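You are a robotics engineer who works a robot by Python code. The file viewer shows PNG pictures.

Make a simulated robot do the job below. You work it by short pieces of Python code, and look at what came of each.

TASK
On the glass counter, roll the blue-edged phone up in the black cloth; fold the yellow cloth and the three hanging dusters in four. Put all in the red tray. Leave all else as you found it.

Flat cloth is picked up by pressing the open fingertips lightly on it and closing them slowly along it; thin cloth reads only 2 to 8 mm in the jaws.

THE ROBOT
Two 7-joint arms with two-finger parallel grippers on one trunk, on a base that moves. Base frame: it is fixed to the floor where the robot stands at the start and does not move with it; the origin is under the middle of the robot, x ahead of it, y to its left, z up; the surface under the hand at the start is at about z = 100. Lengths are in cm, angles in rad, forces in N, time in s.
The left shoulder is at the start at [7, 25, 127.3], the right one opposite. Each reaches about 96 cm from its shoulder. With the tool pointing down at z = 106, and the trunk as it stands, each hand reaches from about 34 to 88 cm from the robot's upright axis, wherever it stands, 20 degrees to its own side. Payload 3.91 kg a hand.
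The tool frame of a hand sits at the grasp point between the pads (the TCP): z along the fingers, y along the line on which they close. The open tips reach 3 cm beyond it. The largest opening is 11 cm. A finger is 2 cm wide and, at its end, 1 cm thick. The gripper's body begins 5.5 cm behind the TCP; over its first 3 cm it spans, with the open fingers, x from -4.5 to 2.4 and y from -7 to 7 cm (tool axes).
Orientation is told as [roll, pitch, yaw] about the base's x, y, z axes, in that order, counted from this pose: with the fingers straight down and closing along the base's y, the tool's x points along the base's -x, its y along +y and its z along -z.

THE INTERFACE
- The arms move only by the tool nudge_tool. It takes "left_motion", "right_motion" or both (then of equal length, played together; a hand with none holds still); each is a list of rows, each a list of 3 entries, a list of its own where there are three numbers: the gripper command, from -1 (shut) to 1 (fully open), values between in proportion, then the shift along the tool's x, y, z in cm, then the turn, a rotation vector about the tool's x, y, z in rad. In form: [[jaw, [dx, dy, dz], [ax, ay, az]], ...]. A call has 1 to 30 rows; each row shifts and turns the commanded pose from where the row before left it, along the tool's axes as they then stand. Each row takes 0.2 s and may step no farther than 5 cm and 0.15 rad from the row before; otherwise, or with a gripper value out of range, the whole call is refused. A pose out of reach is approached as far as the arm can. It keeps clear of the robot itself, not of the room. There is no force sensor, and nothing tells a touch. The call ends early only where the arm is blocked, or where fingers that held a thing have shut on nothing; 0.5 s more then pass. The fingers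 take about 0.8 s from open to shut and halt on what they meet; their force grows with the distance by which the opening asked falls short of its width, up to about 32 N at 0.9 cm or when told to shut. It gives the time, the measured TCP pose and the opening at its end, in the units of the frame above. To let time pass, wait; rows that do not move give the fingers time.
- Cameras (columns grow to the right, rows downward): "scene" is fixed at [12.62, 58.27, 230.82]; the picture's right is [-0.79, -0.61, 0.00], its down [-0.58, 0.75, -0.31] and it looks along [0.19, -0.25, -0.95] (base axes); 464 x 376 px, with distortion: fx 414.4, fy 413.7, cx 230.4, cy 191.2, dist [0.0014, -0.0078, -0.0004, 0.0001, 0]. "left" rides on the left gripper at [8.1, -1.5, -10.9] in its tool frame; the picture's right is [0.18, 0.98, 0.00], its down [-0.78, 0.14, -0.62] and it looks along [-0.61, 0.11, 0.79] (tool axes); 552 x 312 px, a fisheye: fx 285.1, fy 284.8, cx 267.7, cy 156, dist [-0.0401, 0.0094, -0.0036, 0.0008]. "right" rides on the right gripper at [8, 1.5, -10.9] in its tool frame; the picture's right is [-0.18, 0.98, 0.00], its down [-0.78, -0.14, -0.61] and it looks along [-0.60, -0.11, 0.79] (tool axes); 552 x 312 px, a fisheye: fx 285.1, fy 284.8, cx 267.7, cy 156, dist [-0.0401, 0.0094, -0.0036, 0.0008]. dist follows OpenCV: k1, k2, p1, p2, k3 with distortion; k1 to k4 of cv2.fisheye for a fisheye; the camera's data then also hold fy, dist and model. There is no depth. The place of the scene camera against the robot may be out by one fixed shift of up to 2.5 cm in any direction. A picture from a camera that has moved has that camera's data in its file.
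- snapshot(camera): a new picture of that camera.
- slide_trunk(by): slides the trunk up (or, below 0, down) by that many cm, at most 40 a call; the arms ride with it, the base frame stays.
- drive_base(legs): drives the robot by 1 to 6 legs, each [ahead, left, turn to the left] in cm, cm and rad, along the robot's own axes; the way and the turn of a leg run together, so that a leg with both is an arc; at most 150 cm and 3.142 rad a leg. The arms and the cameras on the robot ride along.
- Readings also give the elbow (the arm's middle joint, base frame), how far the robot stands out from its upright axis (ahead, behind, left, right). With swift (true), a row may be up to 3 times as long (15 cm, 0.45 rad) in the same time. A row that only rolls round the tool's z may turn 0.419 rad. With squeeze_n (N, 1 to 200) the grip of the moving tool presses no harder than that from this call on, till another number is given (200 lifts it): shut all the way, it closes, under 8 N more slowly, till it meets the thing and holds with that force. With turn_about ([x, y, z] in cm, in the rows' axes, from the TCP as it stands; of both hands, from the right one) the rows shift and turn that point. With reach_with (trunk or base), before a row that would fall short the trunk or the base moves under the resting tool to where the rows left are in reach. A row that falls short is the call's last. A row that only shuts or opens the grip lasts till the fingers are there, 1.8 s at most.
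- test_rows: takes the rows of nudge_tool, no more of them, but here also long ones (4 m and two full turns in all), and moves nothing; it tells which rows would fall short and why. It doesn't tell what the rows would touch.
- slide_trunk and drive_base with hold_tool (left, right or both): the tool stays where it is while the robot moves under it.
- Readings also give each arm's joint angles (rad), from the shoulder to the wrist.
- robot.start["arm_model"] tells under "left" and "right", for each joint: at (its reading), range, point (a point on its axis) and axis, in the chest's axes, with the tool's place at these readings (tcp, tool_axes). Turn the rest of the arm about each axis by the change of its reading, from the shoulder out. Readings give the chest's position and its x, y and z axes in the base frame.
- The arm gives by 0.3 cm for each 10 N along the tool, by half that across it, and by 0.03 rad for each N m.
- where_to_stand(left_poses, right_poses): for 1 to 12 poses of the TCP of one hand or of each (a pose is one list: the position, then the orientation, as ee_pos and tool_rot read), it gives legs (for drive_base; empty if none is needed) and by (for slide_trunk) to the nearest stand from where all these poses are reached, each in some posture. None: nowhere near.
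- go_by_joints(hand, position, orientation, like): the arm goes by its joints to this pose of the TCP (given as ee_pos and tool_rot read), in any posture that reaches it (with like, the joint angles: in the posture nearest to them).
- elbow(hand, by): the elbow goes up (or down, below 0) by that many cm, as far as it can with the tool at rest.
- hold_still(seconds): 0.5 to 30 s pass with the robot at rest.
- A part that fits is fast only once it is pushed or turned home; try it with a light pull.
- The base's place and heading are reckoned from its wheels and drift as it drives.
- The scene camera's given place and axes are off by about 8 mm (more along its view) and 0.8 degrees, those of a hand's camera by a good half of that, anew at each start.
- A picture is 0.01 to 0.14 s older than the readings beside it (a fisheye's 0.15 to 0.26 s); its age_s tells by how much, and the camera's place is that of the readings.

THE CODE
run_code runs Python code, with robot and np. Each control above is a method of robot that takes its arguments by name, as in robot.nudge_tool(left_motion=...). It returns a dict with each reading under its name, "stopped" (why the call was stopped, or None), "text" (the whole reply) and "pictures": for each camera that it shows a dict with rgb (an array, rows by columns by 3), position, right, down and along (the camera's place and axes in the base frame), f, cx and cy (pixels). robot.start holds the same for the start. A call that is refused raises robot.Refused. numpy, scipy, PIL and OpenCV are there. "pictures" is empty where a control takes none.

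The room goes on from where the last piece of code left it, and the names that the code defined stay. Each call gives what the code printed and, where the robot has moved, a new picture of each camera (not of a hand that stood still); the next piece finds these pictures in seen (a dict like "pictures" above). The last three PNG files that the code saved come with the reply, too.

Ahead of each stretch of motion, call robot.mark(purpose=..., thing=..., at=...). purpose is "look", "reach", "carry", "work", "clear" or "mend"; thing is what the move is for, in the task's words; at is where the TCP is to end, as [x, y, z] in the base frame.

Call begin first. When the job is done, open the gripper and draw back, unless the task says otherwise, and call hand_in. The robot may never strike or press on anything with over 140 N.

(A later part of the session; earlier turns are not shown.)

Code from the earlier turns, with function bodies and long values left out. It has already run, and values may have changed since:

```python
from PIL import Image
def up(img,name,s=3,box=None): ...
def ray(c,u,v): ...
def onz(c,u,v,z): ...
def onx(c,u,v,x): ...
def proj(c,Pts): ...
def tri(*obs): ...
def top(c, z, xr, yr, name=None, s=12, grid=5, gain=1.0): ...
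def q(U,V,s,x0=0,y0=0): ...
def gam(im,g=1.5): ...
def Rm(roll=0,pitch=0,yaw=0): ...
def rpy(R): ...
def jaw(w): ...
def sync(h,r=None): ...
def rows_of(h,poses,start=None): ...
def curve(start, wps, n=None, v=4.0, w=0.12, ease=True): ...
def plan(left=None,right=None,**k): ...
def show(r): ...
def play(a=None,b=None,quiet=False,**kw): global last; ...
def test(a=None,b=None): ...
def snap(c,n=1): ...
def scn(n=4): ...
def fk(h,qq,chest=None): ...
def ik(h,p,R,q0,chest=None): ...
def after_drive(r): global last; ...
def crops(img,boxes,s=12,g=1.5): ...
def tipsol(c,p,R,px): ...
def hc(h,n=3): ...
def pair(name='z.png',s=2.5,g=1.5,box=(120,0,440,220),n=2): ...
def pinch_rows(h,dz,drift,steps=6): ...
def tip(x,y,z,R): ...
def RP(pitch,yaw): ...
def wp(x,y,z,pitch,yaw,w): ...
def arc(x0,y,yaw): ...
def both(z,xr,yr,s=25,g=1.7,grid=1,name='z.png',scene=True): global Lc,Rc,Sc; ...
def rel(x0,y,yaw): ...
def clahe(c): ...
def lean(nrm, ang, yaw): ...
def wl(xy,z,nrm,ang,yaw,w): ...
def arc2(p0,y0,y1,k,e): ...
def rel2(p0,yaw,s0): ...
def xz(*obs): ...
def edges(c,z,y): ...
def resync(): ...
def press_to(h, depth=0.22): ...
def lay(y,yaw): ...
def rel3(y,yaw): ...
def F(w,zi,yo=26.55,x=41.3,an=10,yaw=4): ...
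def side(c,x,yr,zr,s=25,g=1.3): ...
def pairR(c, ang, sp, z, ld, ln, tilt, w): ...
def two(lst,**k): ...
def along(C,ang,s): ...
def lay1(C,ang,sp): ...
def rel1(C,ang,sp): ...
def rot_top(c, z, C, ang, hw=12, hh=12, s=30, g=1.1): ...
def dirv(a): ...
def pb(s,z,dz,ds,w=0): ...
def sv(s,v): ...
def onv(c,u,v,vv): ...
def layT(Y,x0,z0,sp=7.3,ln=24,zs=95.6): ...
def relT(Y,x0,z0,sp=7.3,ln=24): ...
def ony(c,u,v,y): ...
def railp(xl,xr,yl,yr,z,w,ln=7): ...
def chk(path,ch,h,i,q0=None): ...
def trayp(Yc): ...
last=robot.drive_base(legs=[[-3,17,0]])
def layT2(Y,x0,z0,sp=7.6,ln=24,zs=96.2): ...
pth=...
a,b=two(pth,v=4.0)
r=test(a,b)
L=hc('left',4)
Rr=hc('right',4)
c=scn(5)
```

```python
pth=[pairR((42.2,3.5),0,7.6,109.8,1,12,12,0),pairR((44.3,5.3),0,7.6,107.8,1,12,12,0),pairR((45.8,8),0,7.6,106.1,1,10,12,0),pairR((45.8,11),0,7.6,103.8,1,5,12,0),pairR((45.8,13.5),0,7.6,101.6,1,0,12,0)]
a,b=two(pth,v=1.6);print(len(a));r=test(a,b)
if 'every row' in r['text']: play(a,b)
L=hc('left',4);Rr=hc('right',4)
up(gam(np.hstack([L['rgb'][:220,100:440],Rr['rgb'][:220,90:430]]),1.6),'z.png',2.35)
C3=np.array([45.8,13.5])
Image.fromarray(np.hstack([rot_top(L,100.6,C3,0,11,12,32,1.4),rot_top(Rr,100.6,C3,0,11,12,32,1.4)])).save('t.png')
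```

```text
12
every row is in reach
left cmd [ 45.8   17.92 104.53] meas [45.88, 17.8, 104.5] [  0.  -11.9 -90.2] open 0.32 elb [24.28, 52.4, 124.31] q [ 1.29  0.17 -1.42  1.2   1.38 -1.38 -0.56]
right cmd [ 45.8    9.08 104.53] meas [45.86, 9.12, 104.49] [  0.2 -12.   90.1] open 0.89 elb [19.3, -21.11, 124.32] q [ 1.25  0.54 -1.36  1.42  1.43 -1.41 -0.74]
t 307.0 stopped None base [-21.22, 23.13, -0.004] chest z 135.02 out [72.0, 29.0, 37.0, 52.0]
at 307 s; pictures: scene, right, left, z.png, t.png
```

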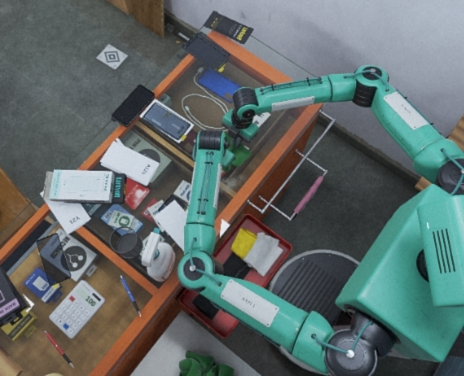

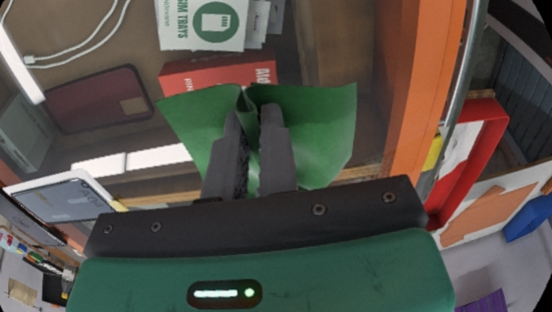

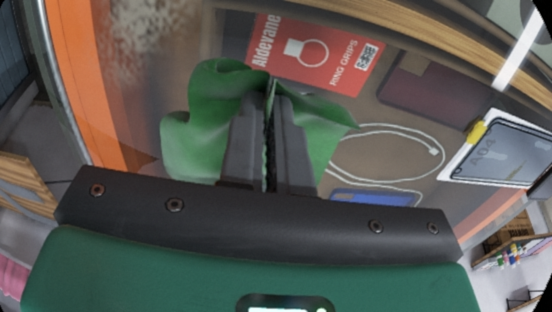

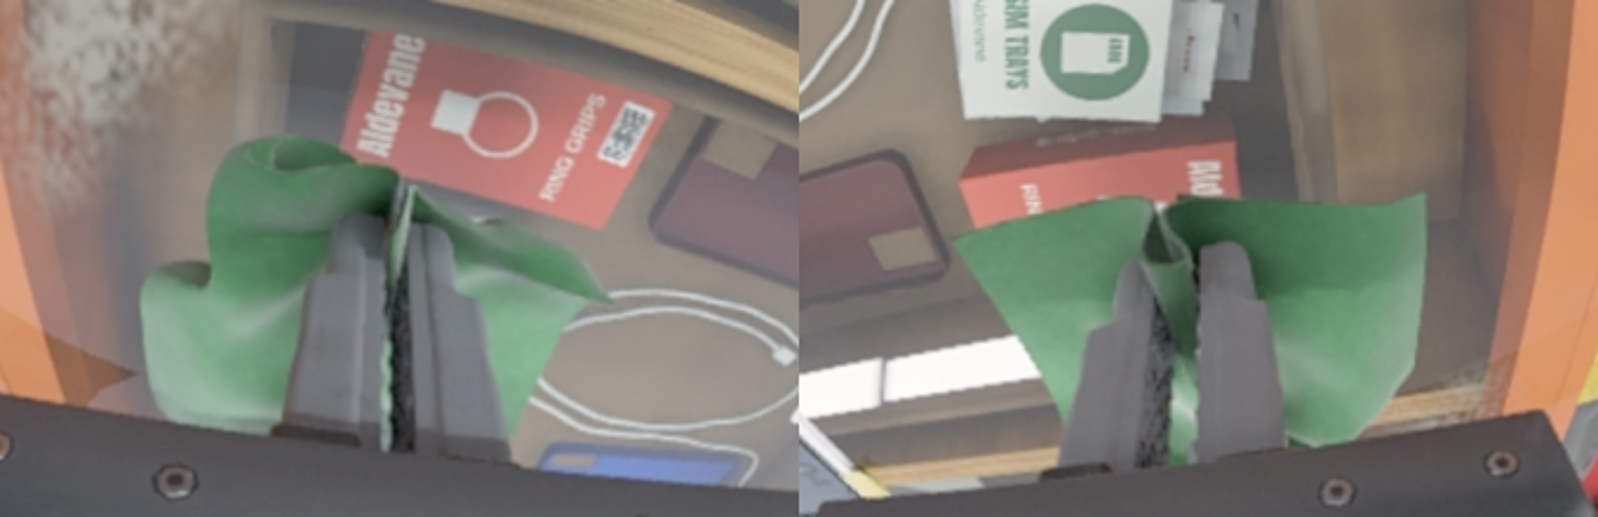

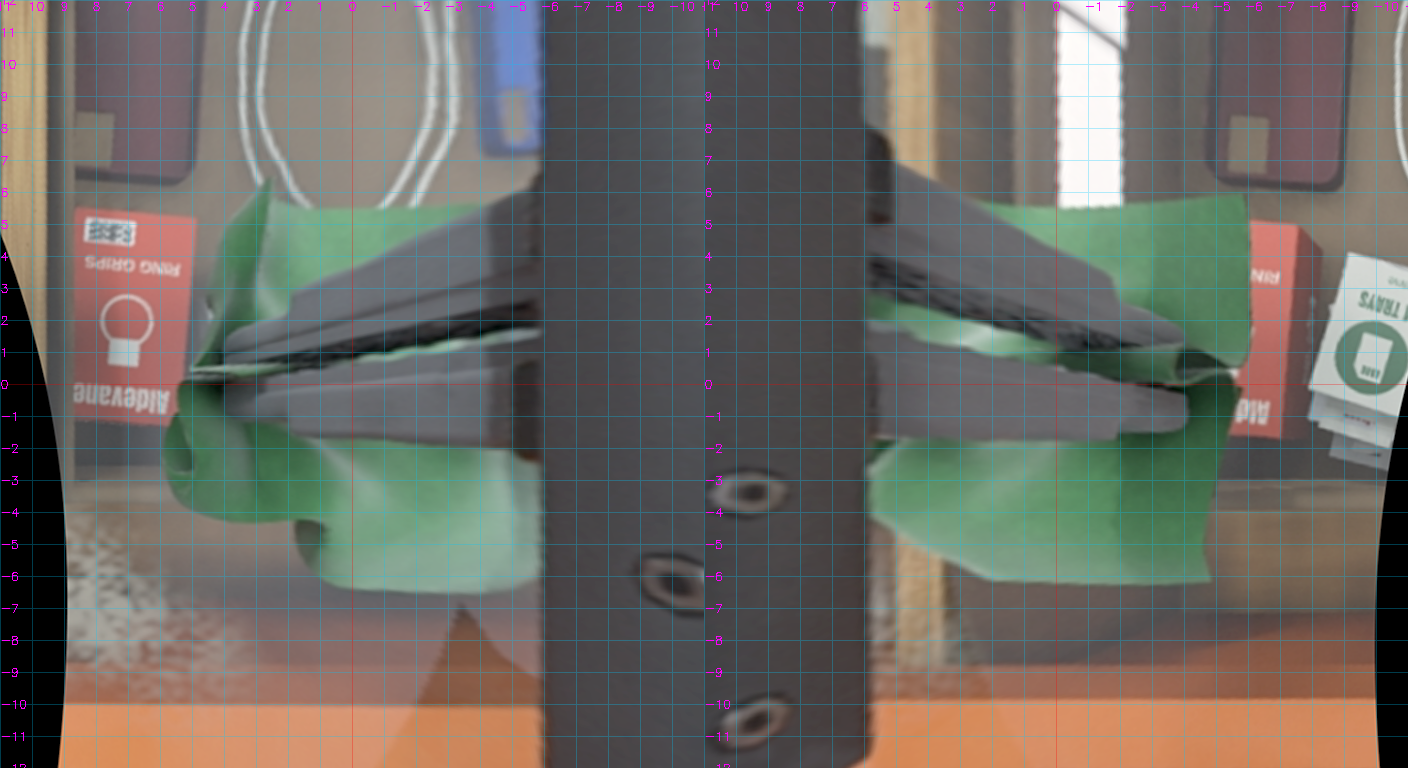

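```python
C4=np.array([43.5,6.5])
def mix(A,B): return (A[0],B[1])
pth=[pairR((45,10),-20,7.6,101.8,1,0,12,0),mix(pairR(C4,-45,7.6,101.7,1,0,12,0),pairR(C4,-45,7.6,101.3,1,0,12,0)),mix(pairR(C4,-45,7.6,101.7,1,0,12,0),pairR(C4,-45,7.6,100.65,1,0,12,0))]
a,b=two(pth,v=2,w=.12);print(len(a));r=test(a,b)
if 'every row' in r['text']: play(a,b)
pair('z.png',box=(90,0,450,240),s=2.2)
```

```text
8
every row is in reach
left cmd [ 46.63   9.63 104.63] meas [46.65, 9.45, 104.56] [   0.   -12.  -135.2] open 0.32 elb [24.21, 39.9, 125.89] q [ 1.33 -0.15 -1.42  0.75  1.47 -1.5  -1.48]
right cmd [ 40.37   3.37 103.58] meas [40.45, 3.38, 103.78] [  0.2 -12.2  44.9] open 0.89 elb [13.99, -28.19, 124.0] q [ 1.18  0.76 -1.37  1.74  1.25 -1.34  0.17]
t 308.9 stopped None base [-21.22, 23.13, -0.004] chest z 135.09 out [76.0, 29.0, 32.0, 59.0]
at 309 s; pictures: scene, right, left, z.png
```

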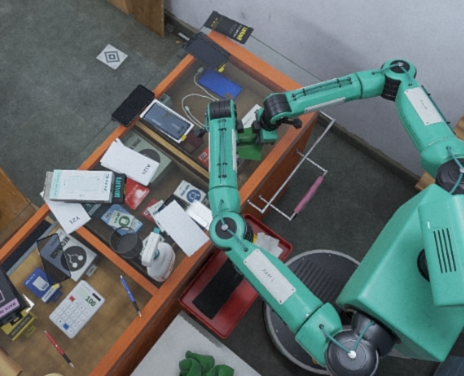

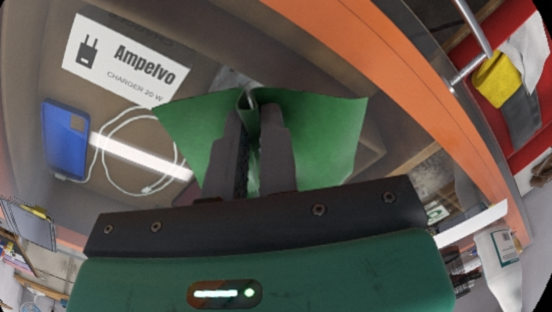

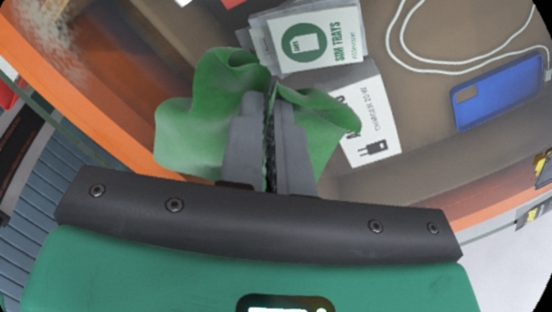

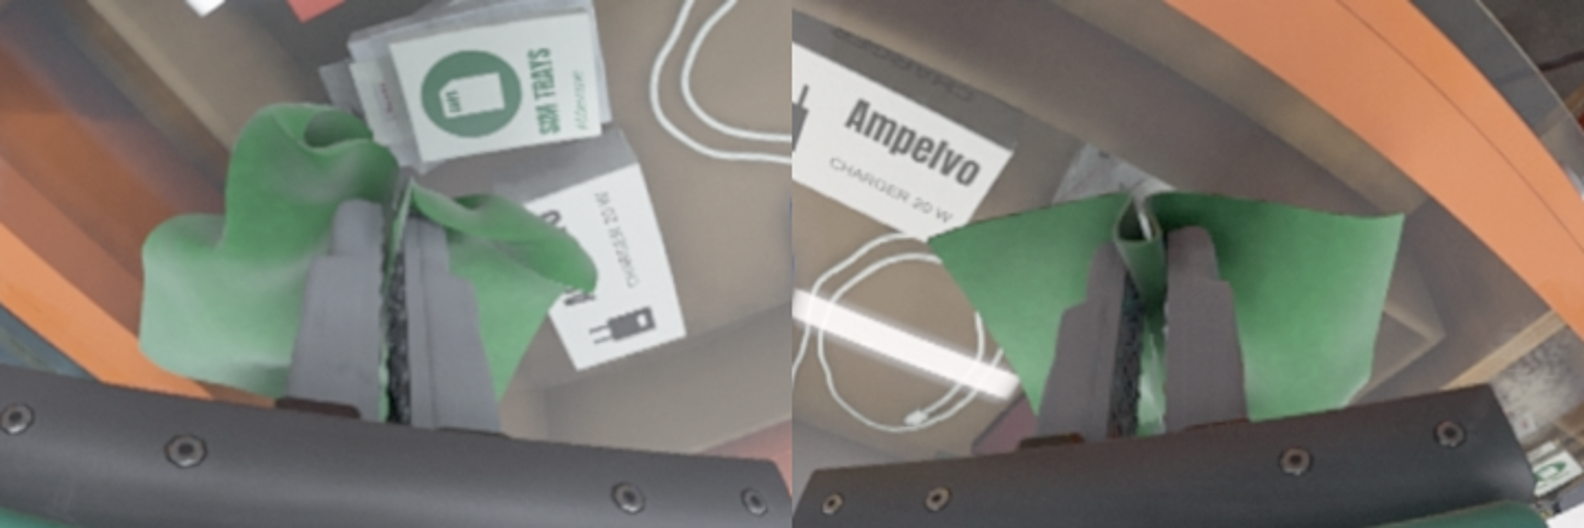

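```python
lw=np.linspace(.9,6.4,9);A=[];B=[]
for i,w in enumerate(lw):
    dv=.06*(i+1)
    A.append(pairR(C4,-45,7.6+0,101.7-.05*(i+1),1,0,12,min(w,5.5))[0]);B.append(pairR(along(C4,45,-dv),-45,7.6,100.62,1,0,12,w)[1])
for z in (101.8,103.5,105.2):
    A.append(pairR(C4,-45,7.8,z,1,0,12,5.5)[0]);B.append(pairR(along(C4,45,-.55),-45,7.8,z-.3,1,0,12,6.4)[1])
play(A,B)
L=hc('left',4);Rr=hc('right',4)
Image.fromarray(np.hstack([rot_top(L,100.6,C4,-45,11,12,32,1.4),rot_top(Rr,100.6,C4,-45,11,12,32,1.4)])).save('t.png')
```

```text
left cmd [ 46.7    9.7  108.13] meas [46.79, 9.58, 108.03] [   0.   -11.6 -135.2] open 5.45 elb [24.7, 40.5, 127.8] q [ 1.38 -0.13 -1.42  0.79  1.51 -1.53 -1.45]
right cmd [ 39.91   2.91 107.83] meas [40.02, 2.88, 107.75] [  0.2 -12.   44.8] open 6.45 elb [13.85, -29.01, 125.51] q [ 1.23  0.78 -1.33  1.78  1.3  -1.41  0.18]
t 332.4 stopped None base [-21.22, 23.13, -0.004] chest z 134.99 out [76.0, 29.0, 32.0, 60.0]
at 332 s; pictures: scene, right, left, t.png
```

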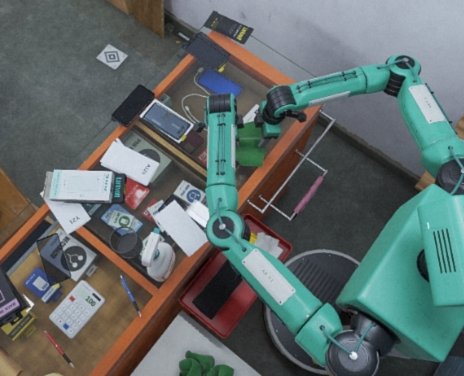

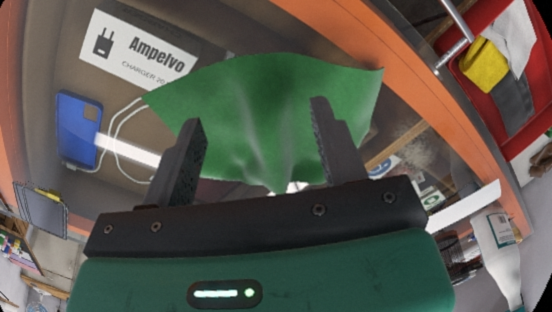

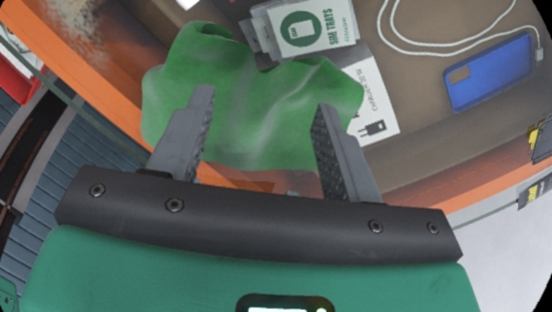

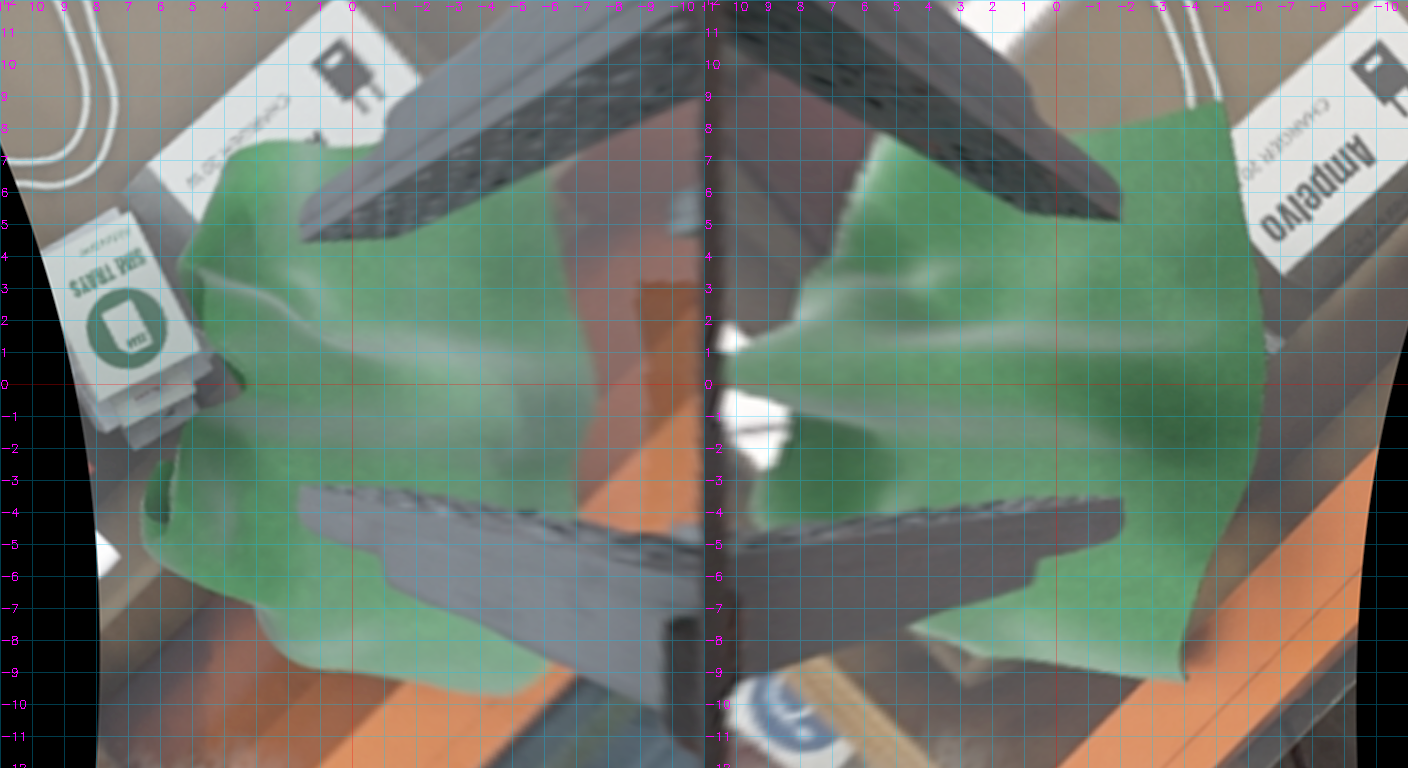

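```python
C5=along(C4,45,-3.1)
robot.mark(purpose='mend',thing='green duster',at=[36.4,9.3,103.5])
pth=[pairR(along(C4,45,-1),-15,9.5,105.8,1,0,10,4.8),pairR(along(C4,45,-2.3),20,12.5,105.5,1,0,5,3.8),pairR(C5,45,14,103.6,1,0,0,3.4)]
a,b=two(pth,v=3.5,w=.135);print(len(a));r=test(a,b)
if 'every row' in r['text']: play(a,b)
L=hc('left',4);Rr=hc('right',4)
Image.fromarray(np.hstack([rot_top(L,100.6,C5,45,11,11,32,1.4),rot_top(Rr,100.6,C5,45,11,11,32,1.4)])).save('t.png')
up(gam(np.hstack([L['rgb'][:220,150:450],Rr['rgb'][:220,70:370]]),1.6),'z.png',2.65)
```

```text
13
every row is in reach
left cmd [ 36.36   9.26 106.6 ] meas [36.36, 9.21, 106.46] [  0.1   0.1 -45.4] open 3.35 elb [24.71, 44.71, 125.19] q [ 1.31 -0.03 -1.47  1.3   1.29 -1.6   0.52]
right cmd [ 46.26  -0.64 106.6 ] meas [46.34, -0.55, 106.49] [ 0.000e+00 -1.000e-01  1.352e+02] open 3.54 elb [17.89, -24.81, 127.6] q [ 1.33  0.65 -1.44  1.43  1.38 -1.53 -1.59]
t 335.7 stopped None base [-21.22, 23.13, -0.004] chest z 135.1 out [74.0, 29.0, 31.0, 56.0]
at 336 s; pictures: scene, right, left, t.png, z.png
```

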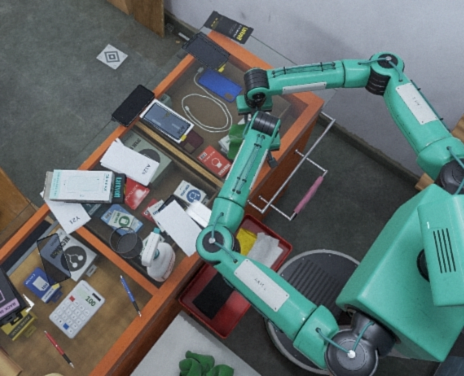

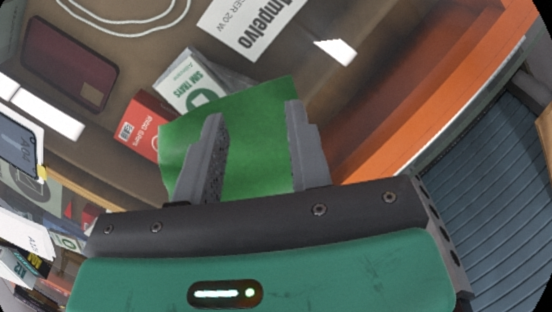

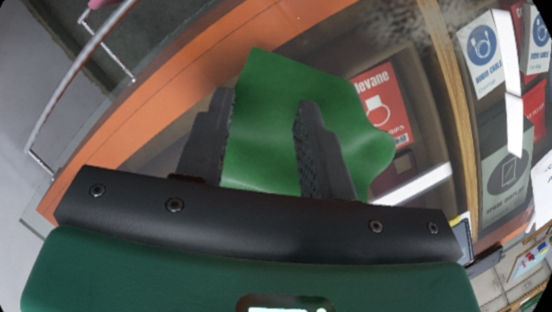

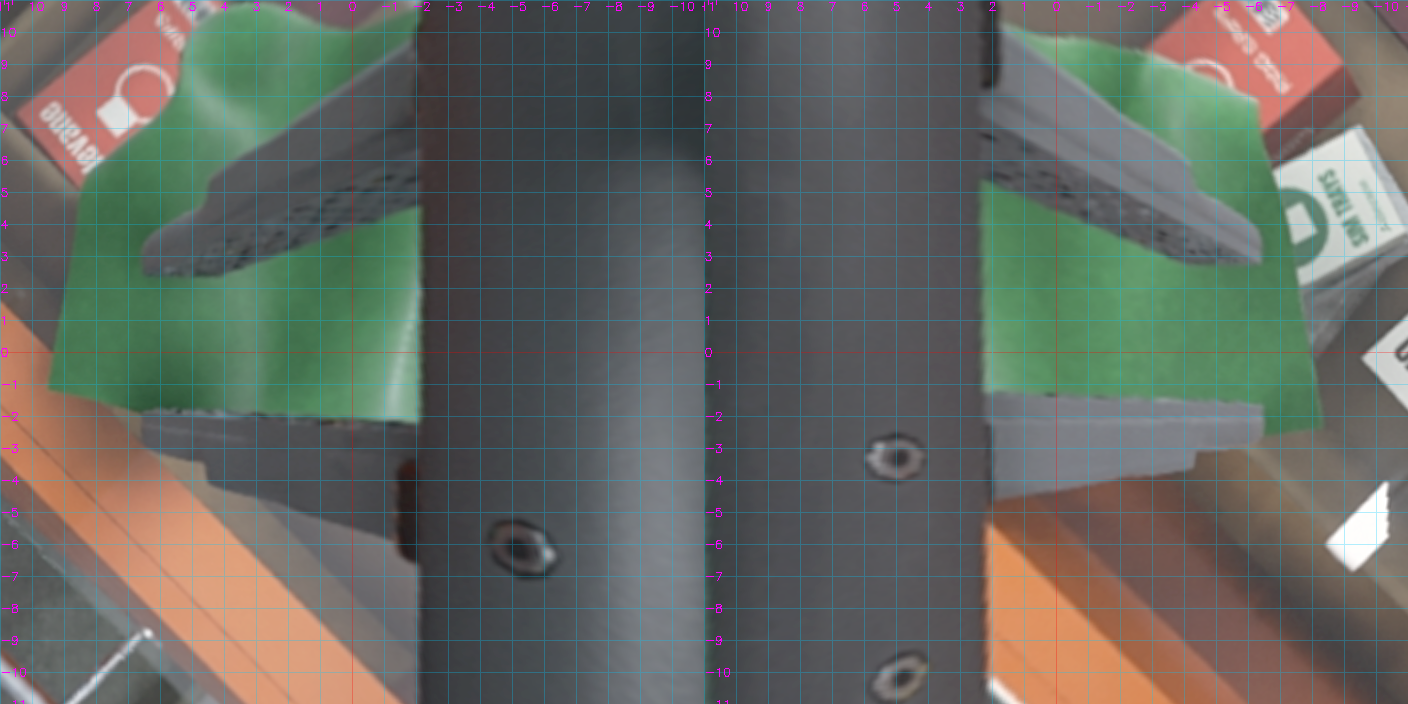

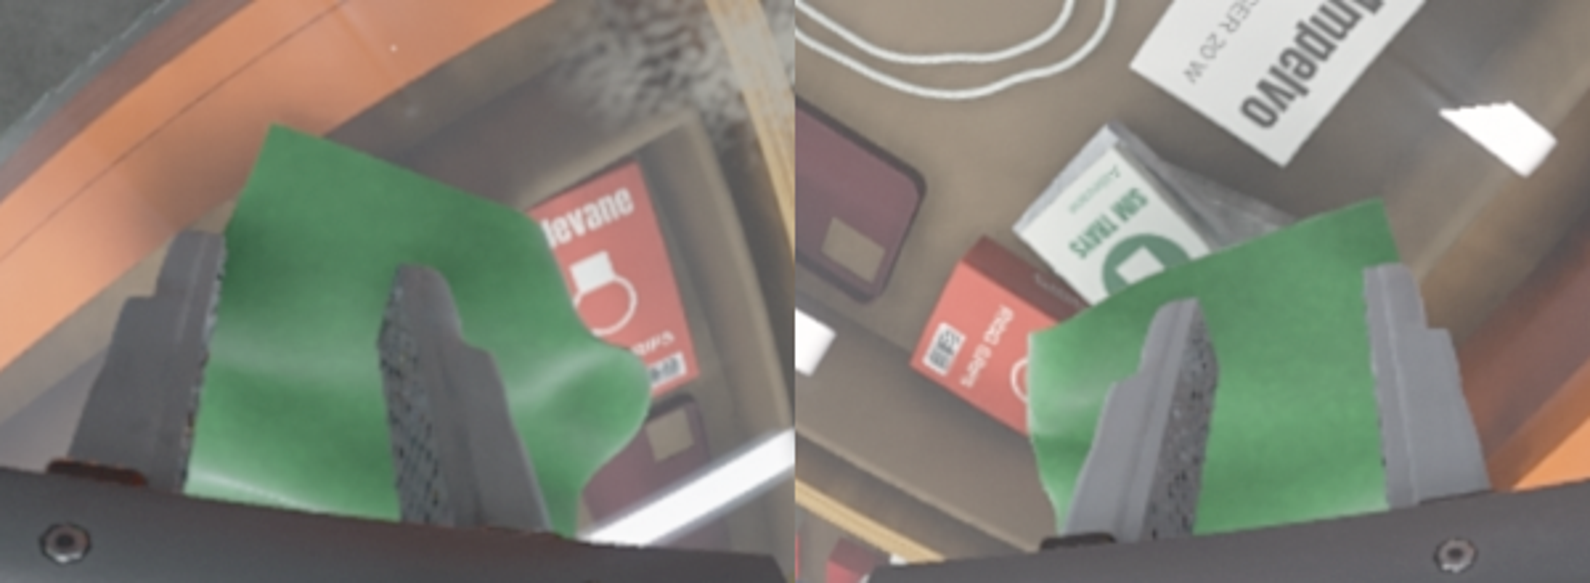

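```python
C6=C5+.15*dirv(45)+.5*dirv(135);A6=41.3;sp6=13.8
a,b=two([pairR(C6,A6,sp6,101.4,1,0,0,3.4),pairR(C6,A6,sp6,100.42,1,0,0,3.4)],n=4)
play(a,b)
pair('z.png',box=(120,0,440,220),s=2.5)
```

```text
left cmd [ 36.51   9.95 103.42] meas [36.53, 9.91, 103.67] [  0.3  -0.2 -49. ] open 3.35 elb [24.5, 45.2, 124.2] q [ 1.29 -0.01 -1.52  1.29  1.28 -1.55  0.45]
right cmd [ 45.61  -0.42 103.42] meas [45.69, -0.37, 103.58] [-1.000e-01 -2.000e-01  1.313e+02] open 3.32 elb [17.71, -24.8, 126.4] q [ 1.3   0.65 -1.46  1.43  1.37 -1.48 -1.52]
t 337.2 stopped None base [-21.22, 23.13, -0.004] chest z 135.02 out [73.0, 29.0, 31.0, 55.0]
at 337 s; pictures: scene, right, left, z.png
```

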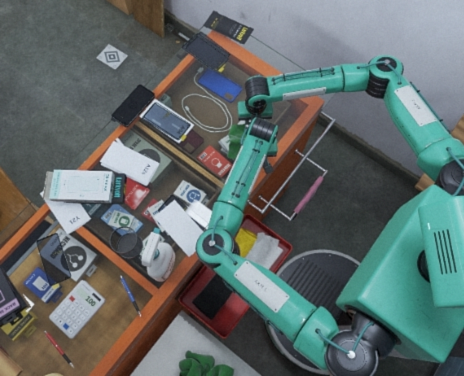

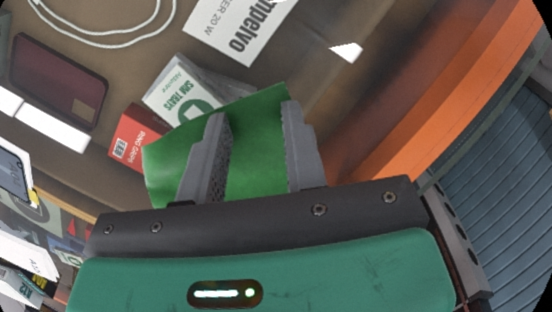

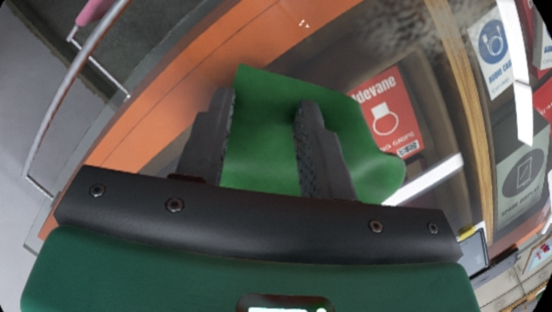

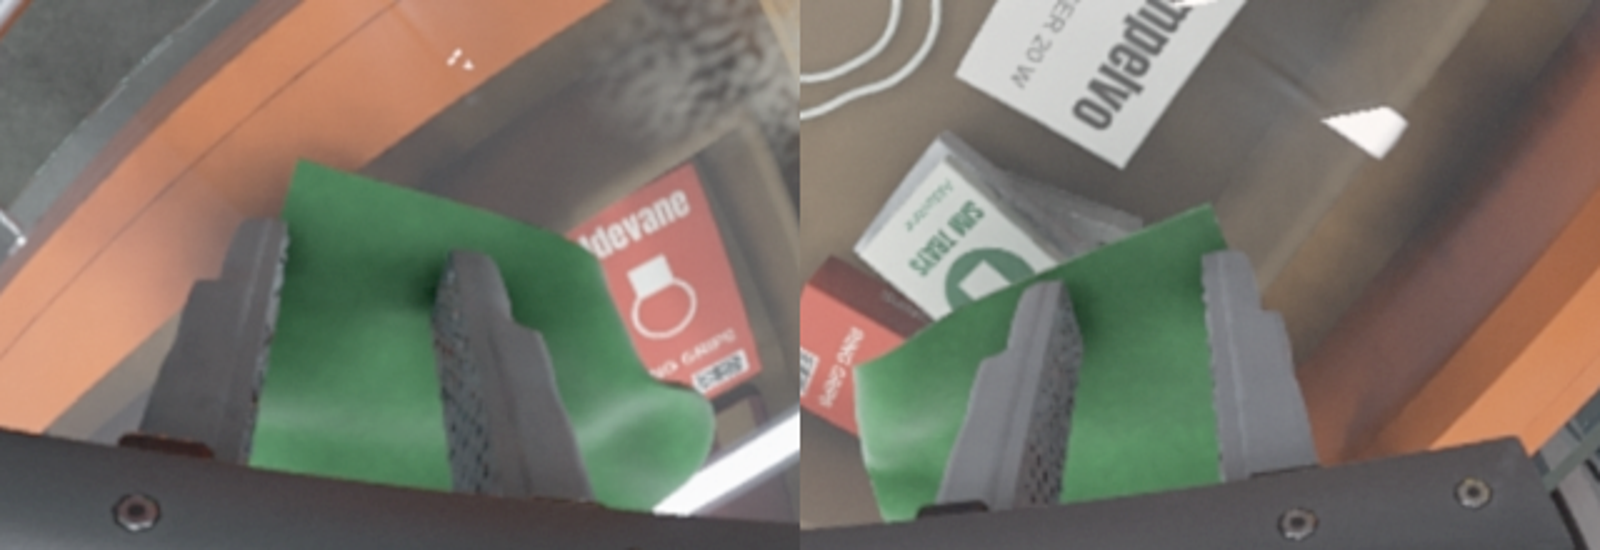

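```python
A=[];B=[]
n=10
for i in range(0,n+1):
    w=3.4*(1-i/n);c_=along(C6,A6,-.1*i*.5)
    A.append(pairR(c_,A6,sp6,100.38+.008*i,-1,2.5,0,w)[0]);B.append(pairR(c_,A6,sp6,100.32+.008*i,-1,0,0,w)[1])
A.append(A[-1]);B.append(B[-1])
play(A,B)
pair('z.png',box=(120,0,440,220),s=2.5)
```

```text
left cmd [ 36.03   9.53 103.46] meas [36.09, 9.48, 103.69] [  2.8  -0.2 -48.8] open 0.24 elb [24.5, 44.6, 124.41] q [ 1.3  -0.03 -1.53  1.31  1.25 -1.56  0.49]
right cmd [ 45.24  -0.75 103.4 ] meas [45.34, -0.75, 103.57] [ -0.3  -0.3 131.3] open 0.22 elb [17.29, -25.29, 126.39] q [ 1.3   0.66 -1.46  1.45  1.37 -1.48 -1.51]
t 352.2 stopped None base [-21.22, 23.13, -0.004] chest z 135.01 out [73.0, 29.0, 31.0, 56.0]
at 352 s; pictures: scene, right, left, z.png
```

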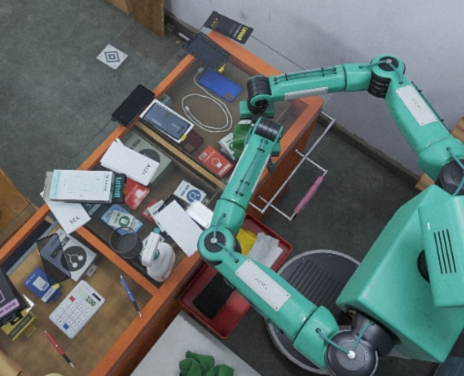

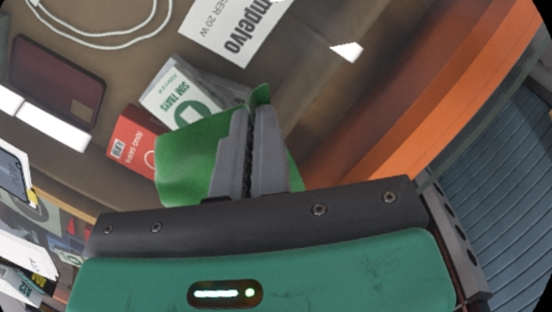

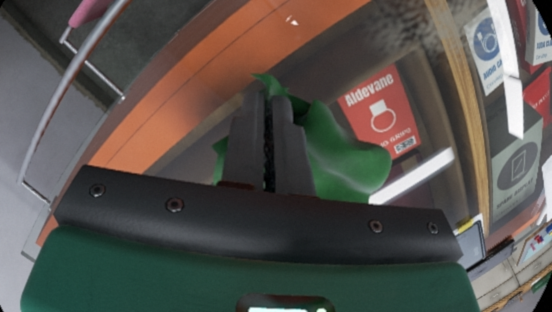

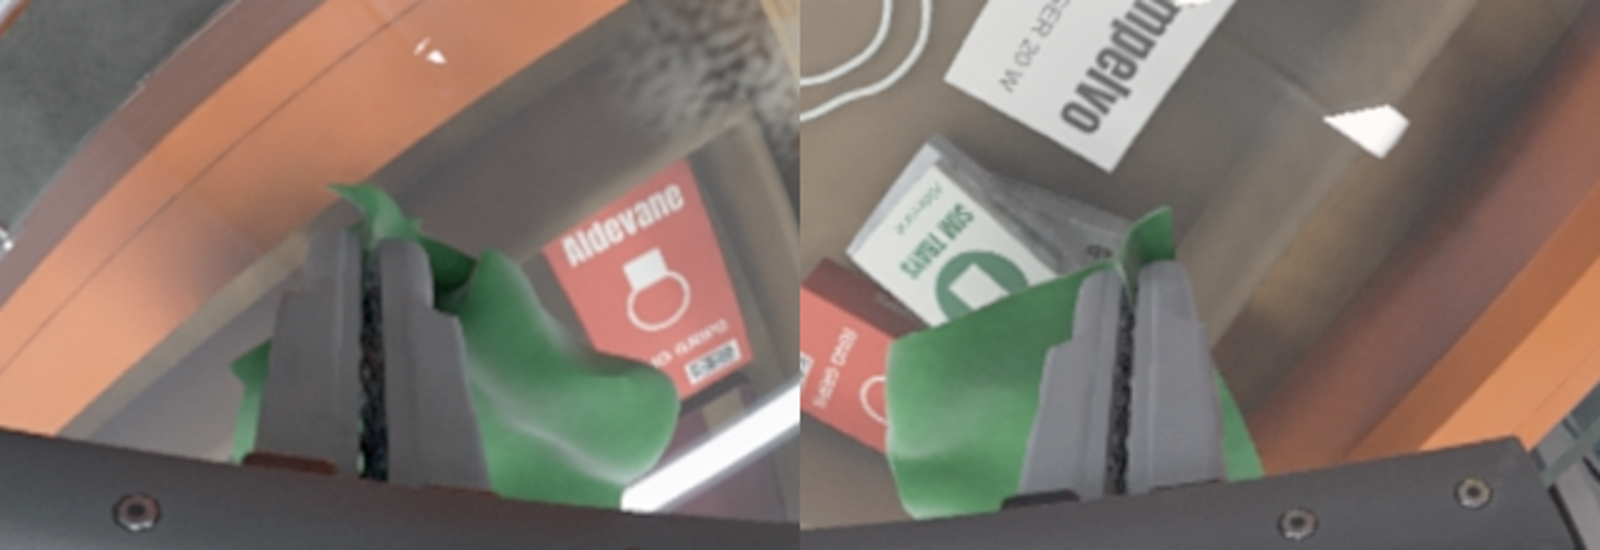

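```python
C7=along(C6,A6,-.5)
a,b=two([pairR(C7,A6,sp6,101.5,1,0,0,0),pairR(along(C7,A6,1),A6,sp6,107,1,0,0,0)],v=2.2)
play(a,b)
pair('z.png',box=(120,0,440,220),s=2.5)
```

```text
left cmd [ 36.88  10.28 110.  ] meas [36.92, 10.21, 109.92] [  0.3   0.1 -48.9] open 0.22 elb [25.22, 45.61, 127.01] q [ 1.36 -0.   -1.44  1.33  1.33 -1.65  0.47]
right cmd [ 4.599e+01 -9.000e-02  1.100e+02] meas [46.11, -0.12, 109.9] [ -0.2  -0.4 131.4] open 0.22 elb [18.09, -25.0, 128.91] q [ 1.37  0.65 -1.41  1.46  1.41 -1.58 -1.5 ]
t 353.8 stopped None base [-21.22, 23.13, -0.004] chest z 135.0 out [74.0, 29.0, 31.0, 56.0]
at 354 s; pictures: scene, right, left, z.png
```

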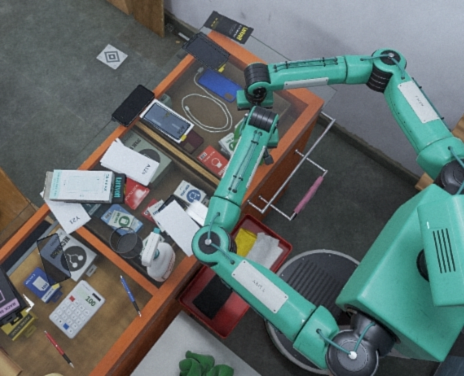

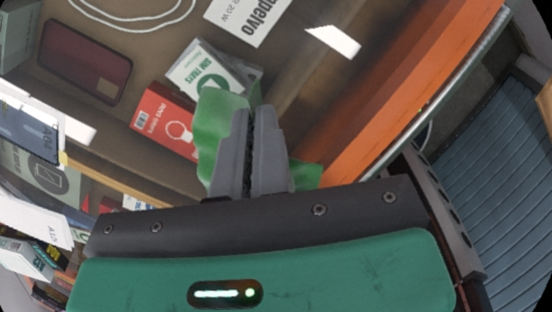

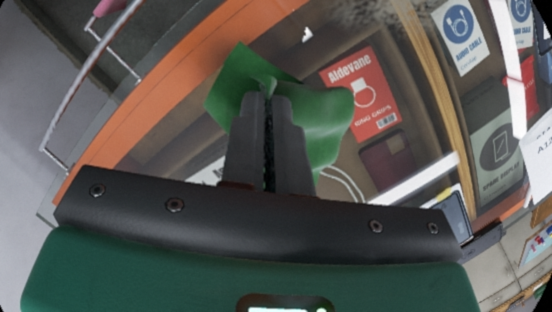

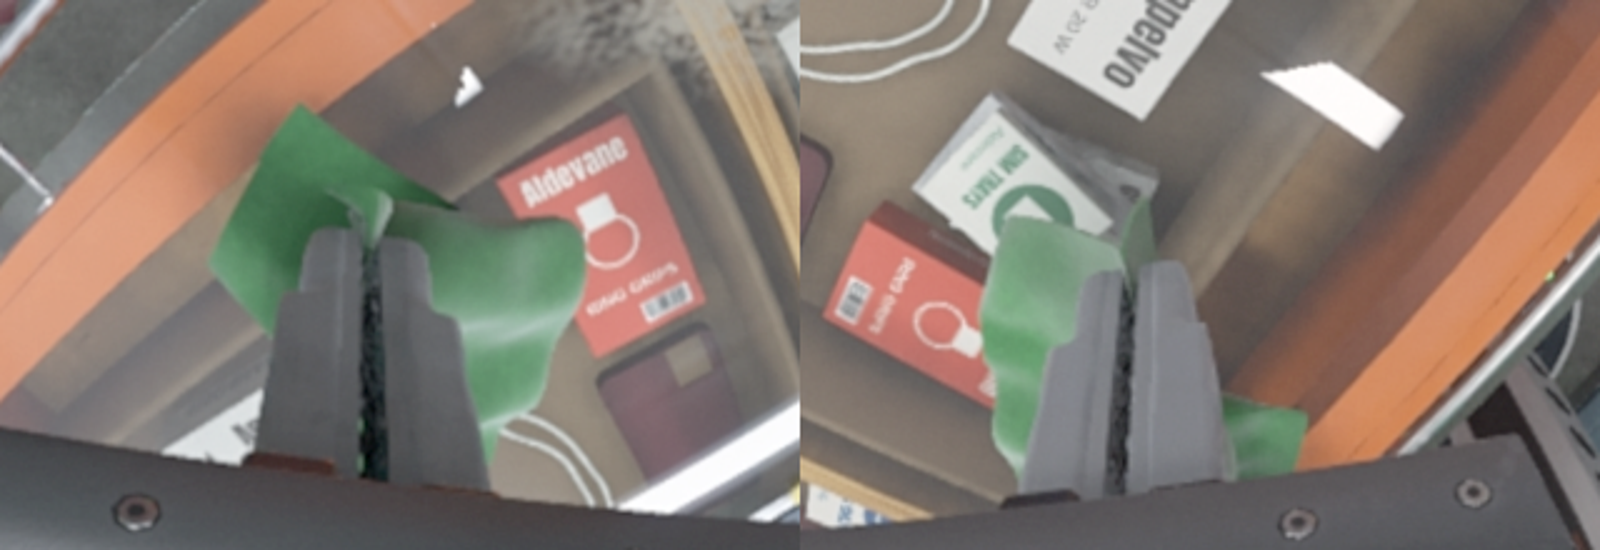

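```python
C8=np.array([43.3,5.0])
a,b=two([pairR(along(C7,A6,1.5),43,sp6,116,1,0,0,0),pairR(along(C8,45,-5),45,sp6+.2,122,1,0,0,0),pairR(along(C8,45,-8),45,sp6+.2,123.8,1,0,0,0)],v=3.2);r=test(a,b)
if 'every row' in r['text']: play(a,b)
L=hc('left',4);Rr=hc('right',4)
up(gam(np.hstack([L['rgb'][:220,150:400],Rr['rgb'][:220,130:380]]),1.6),'z.png',3.2)
c=scn(3); up(gam(c['rgb'],1.3),'s.png',6,box=(190,50,340,190))
```

```text
every row is in reach
left cmd [ 32.69   4.29 126.8 ] meas [32.62, 4.25, 126.7] [  0.2  -0.2 -45.2] open 0.22 elb [25.09, 40.2, 138.81] q [ 1.66 -0.14 -1.38  1.28  1.59 -1.76  0.65]
right cmd [ 42.59  -5.61 126.8 ] meas [42.68, -5.7, 126.76] [-1.000e-01 -3.000e-01  1.349e+02] open 0.22 elb [15.3, -29.2, 136.51] q [ 1.6   0.79 -1.33  1.56  1.6  -1.83 -1.58]
t 356.0 stopped None base [-21.22, 23.13, -0.002] chest z 134.99 out [71.0, 29.0, 32.0, 60.0]
at 360 s; pictures: scene, right, left, z.png, s.png
```

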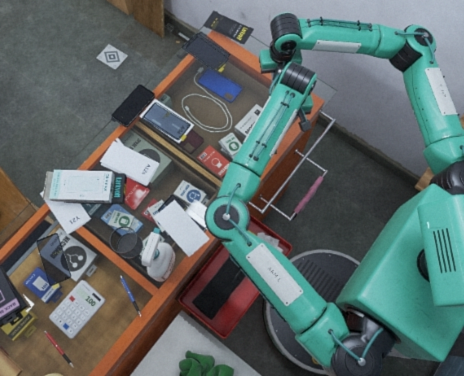

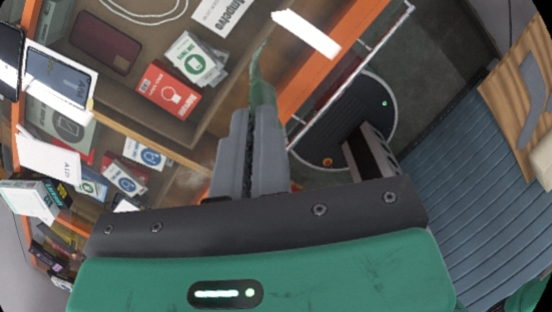

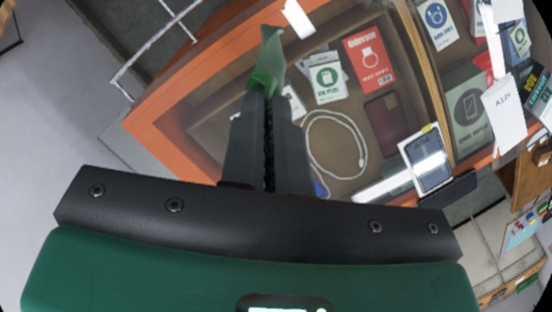

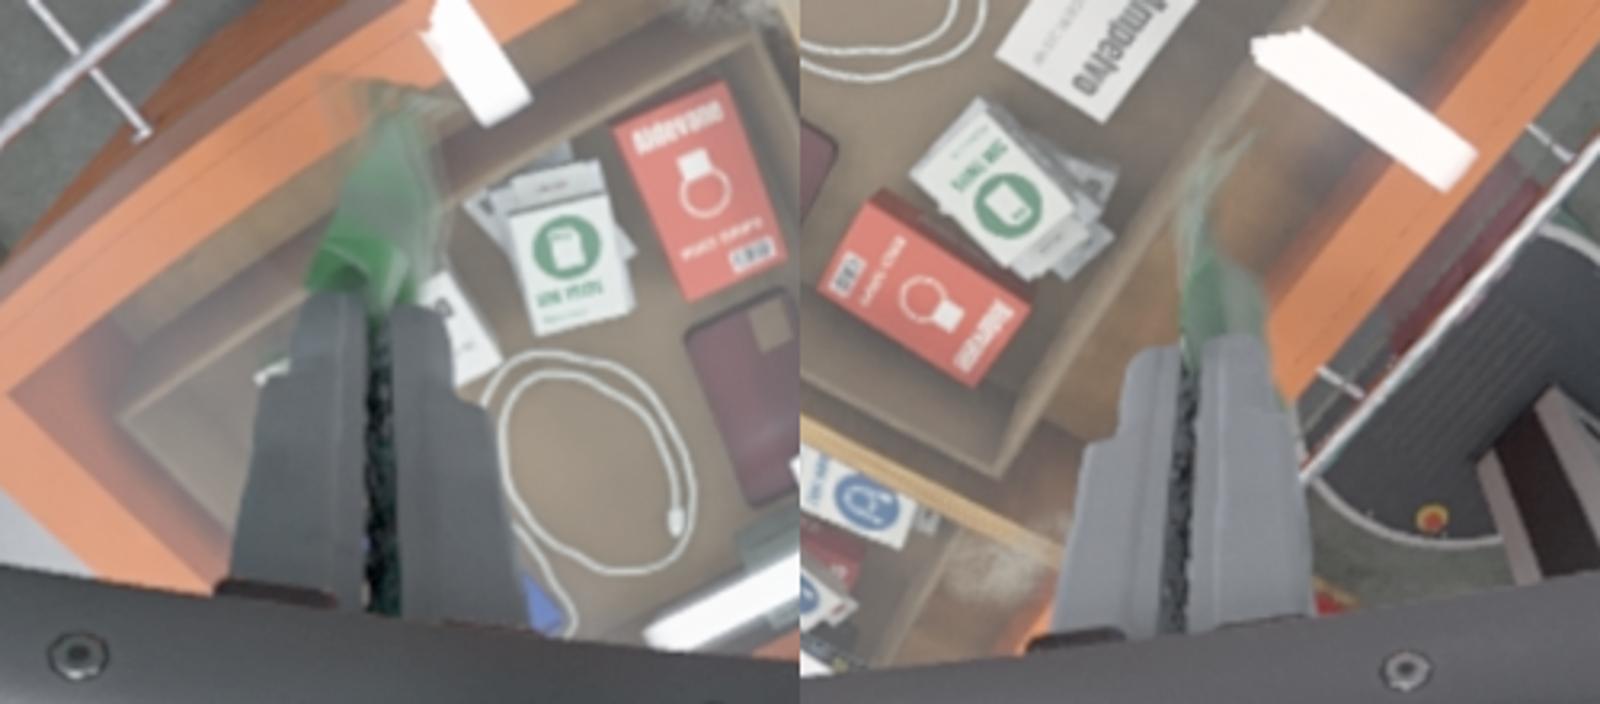

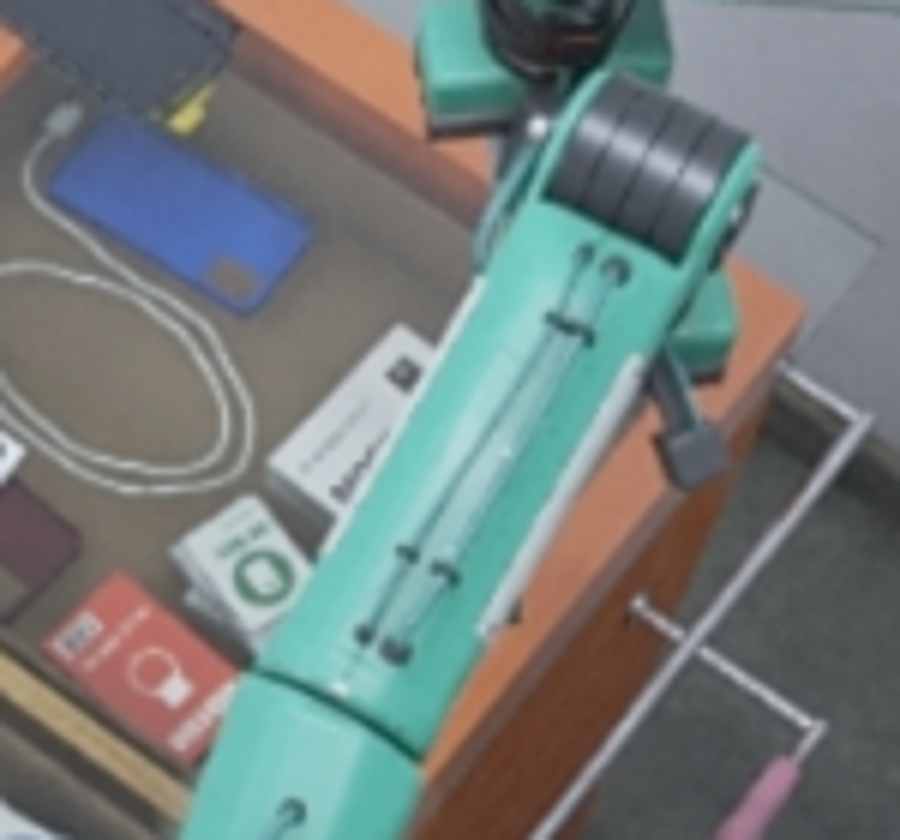

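```python
s8=sp6+.2
pth=[pairR(along(C8,45,s),45,s8,z,1,ln,0,0) for s,z,ln in [(-5.5,121.3,4),(-1,116.8,8),(3.5,112.3,6),(5.6,109.6,0),(4,108,-8),(.8,106,-14),(-2,103.8,-14)]]
a,b=two(pth,v=2.4);print(len(a));r=test(a,b)
if 'every row' in r['text']: play(a,b)
L=hc('left',4);Rr=hc('right',4)
Image.fromarray(np.hstack([rot_top(L,100.6,C8,45,11,11,32,1.4),rot_top(Rr,100.6,C8,45,11,11,32,1.4)])).save('t.png')
up(gam(np.hstack([L['rgb'][:220,150:450],Rr['rgb'][:220,70:370]]),1.6),'z.png',2.65)
```

```text
14
every row is in reach
left cmd [ 36.42   8.02 106.71] meas [36.38, 8.0, 106.64] [ 14.   -0.2 -45.3] open 0.22 elb [25.12, 41.1, 129.52] q [ 1.43 -0.12 -1.66  1.29  1.26 -1.6   0.64]
right cmd [ 46.32  -1.88 106.71] meas [46.42, -1.87, 106.65] [-13.8  -0.2 135.4] open 0.22 elb [14.41, -28.79, 126.61] q [ 1.27  0.78 -1.37  1.55  1.37 -1.31 -1.61]
t 363.6 stopped None base [-21.22, 23.13, -0.004] chest z 135.1 out [72.0, 29.0, 31.0, 60.0]
at 364 s; pictures: scene, right, left, t.png, z.png
```

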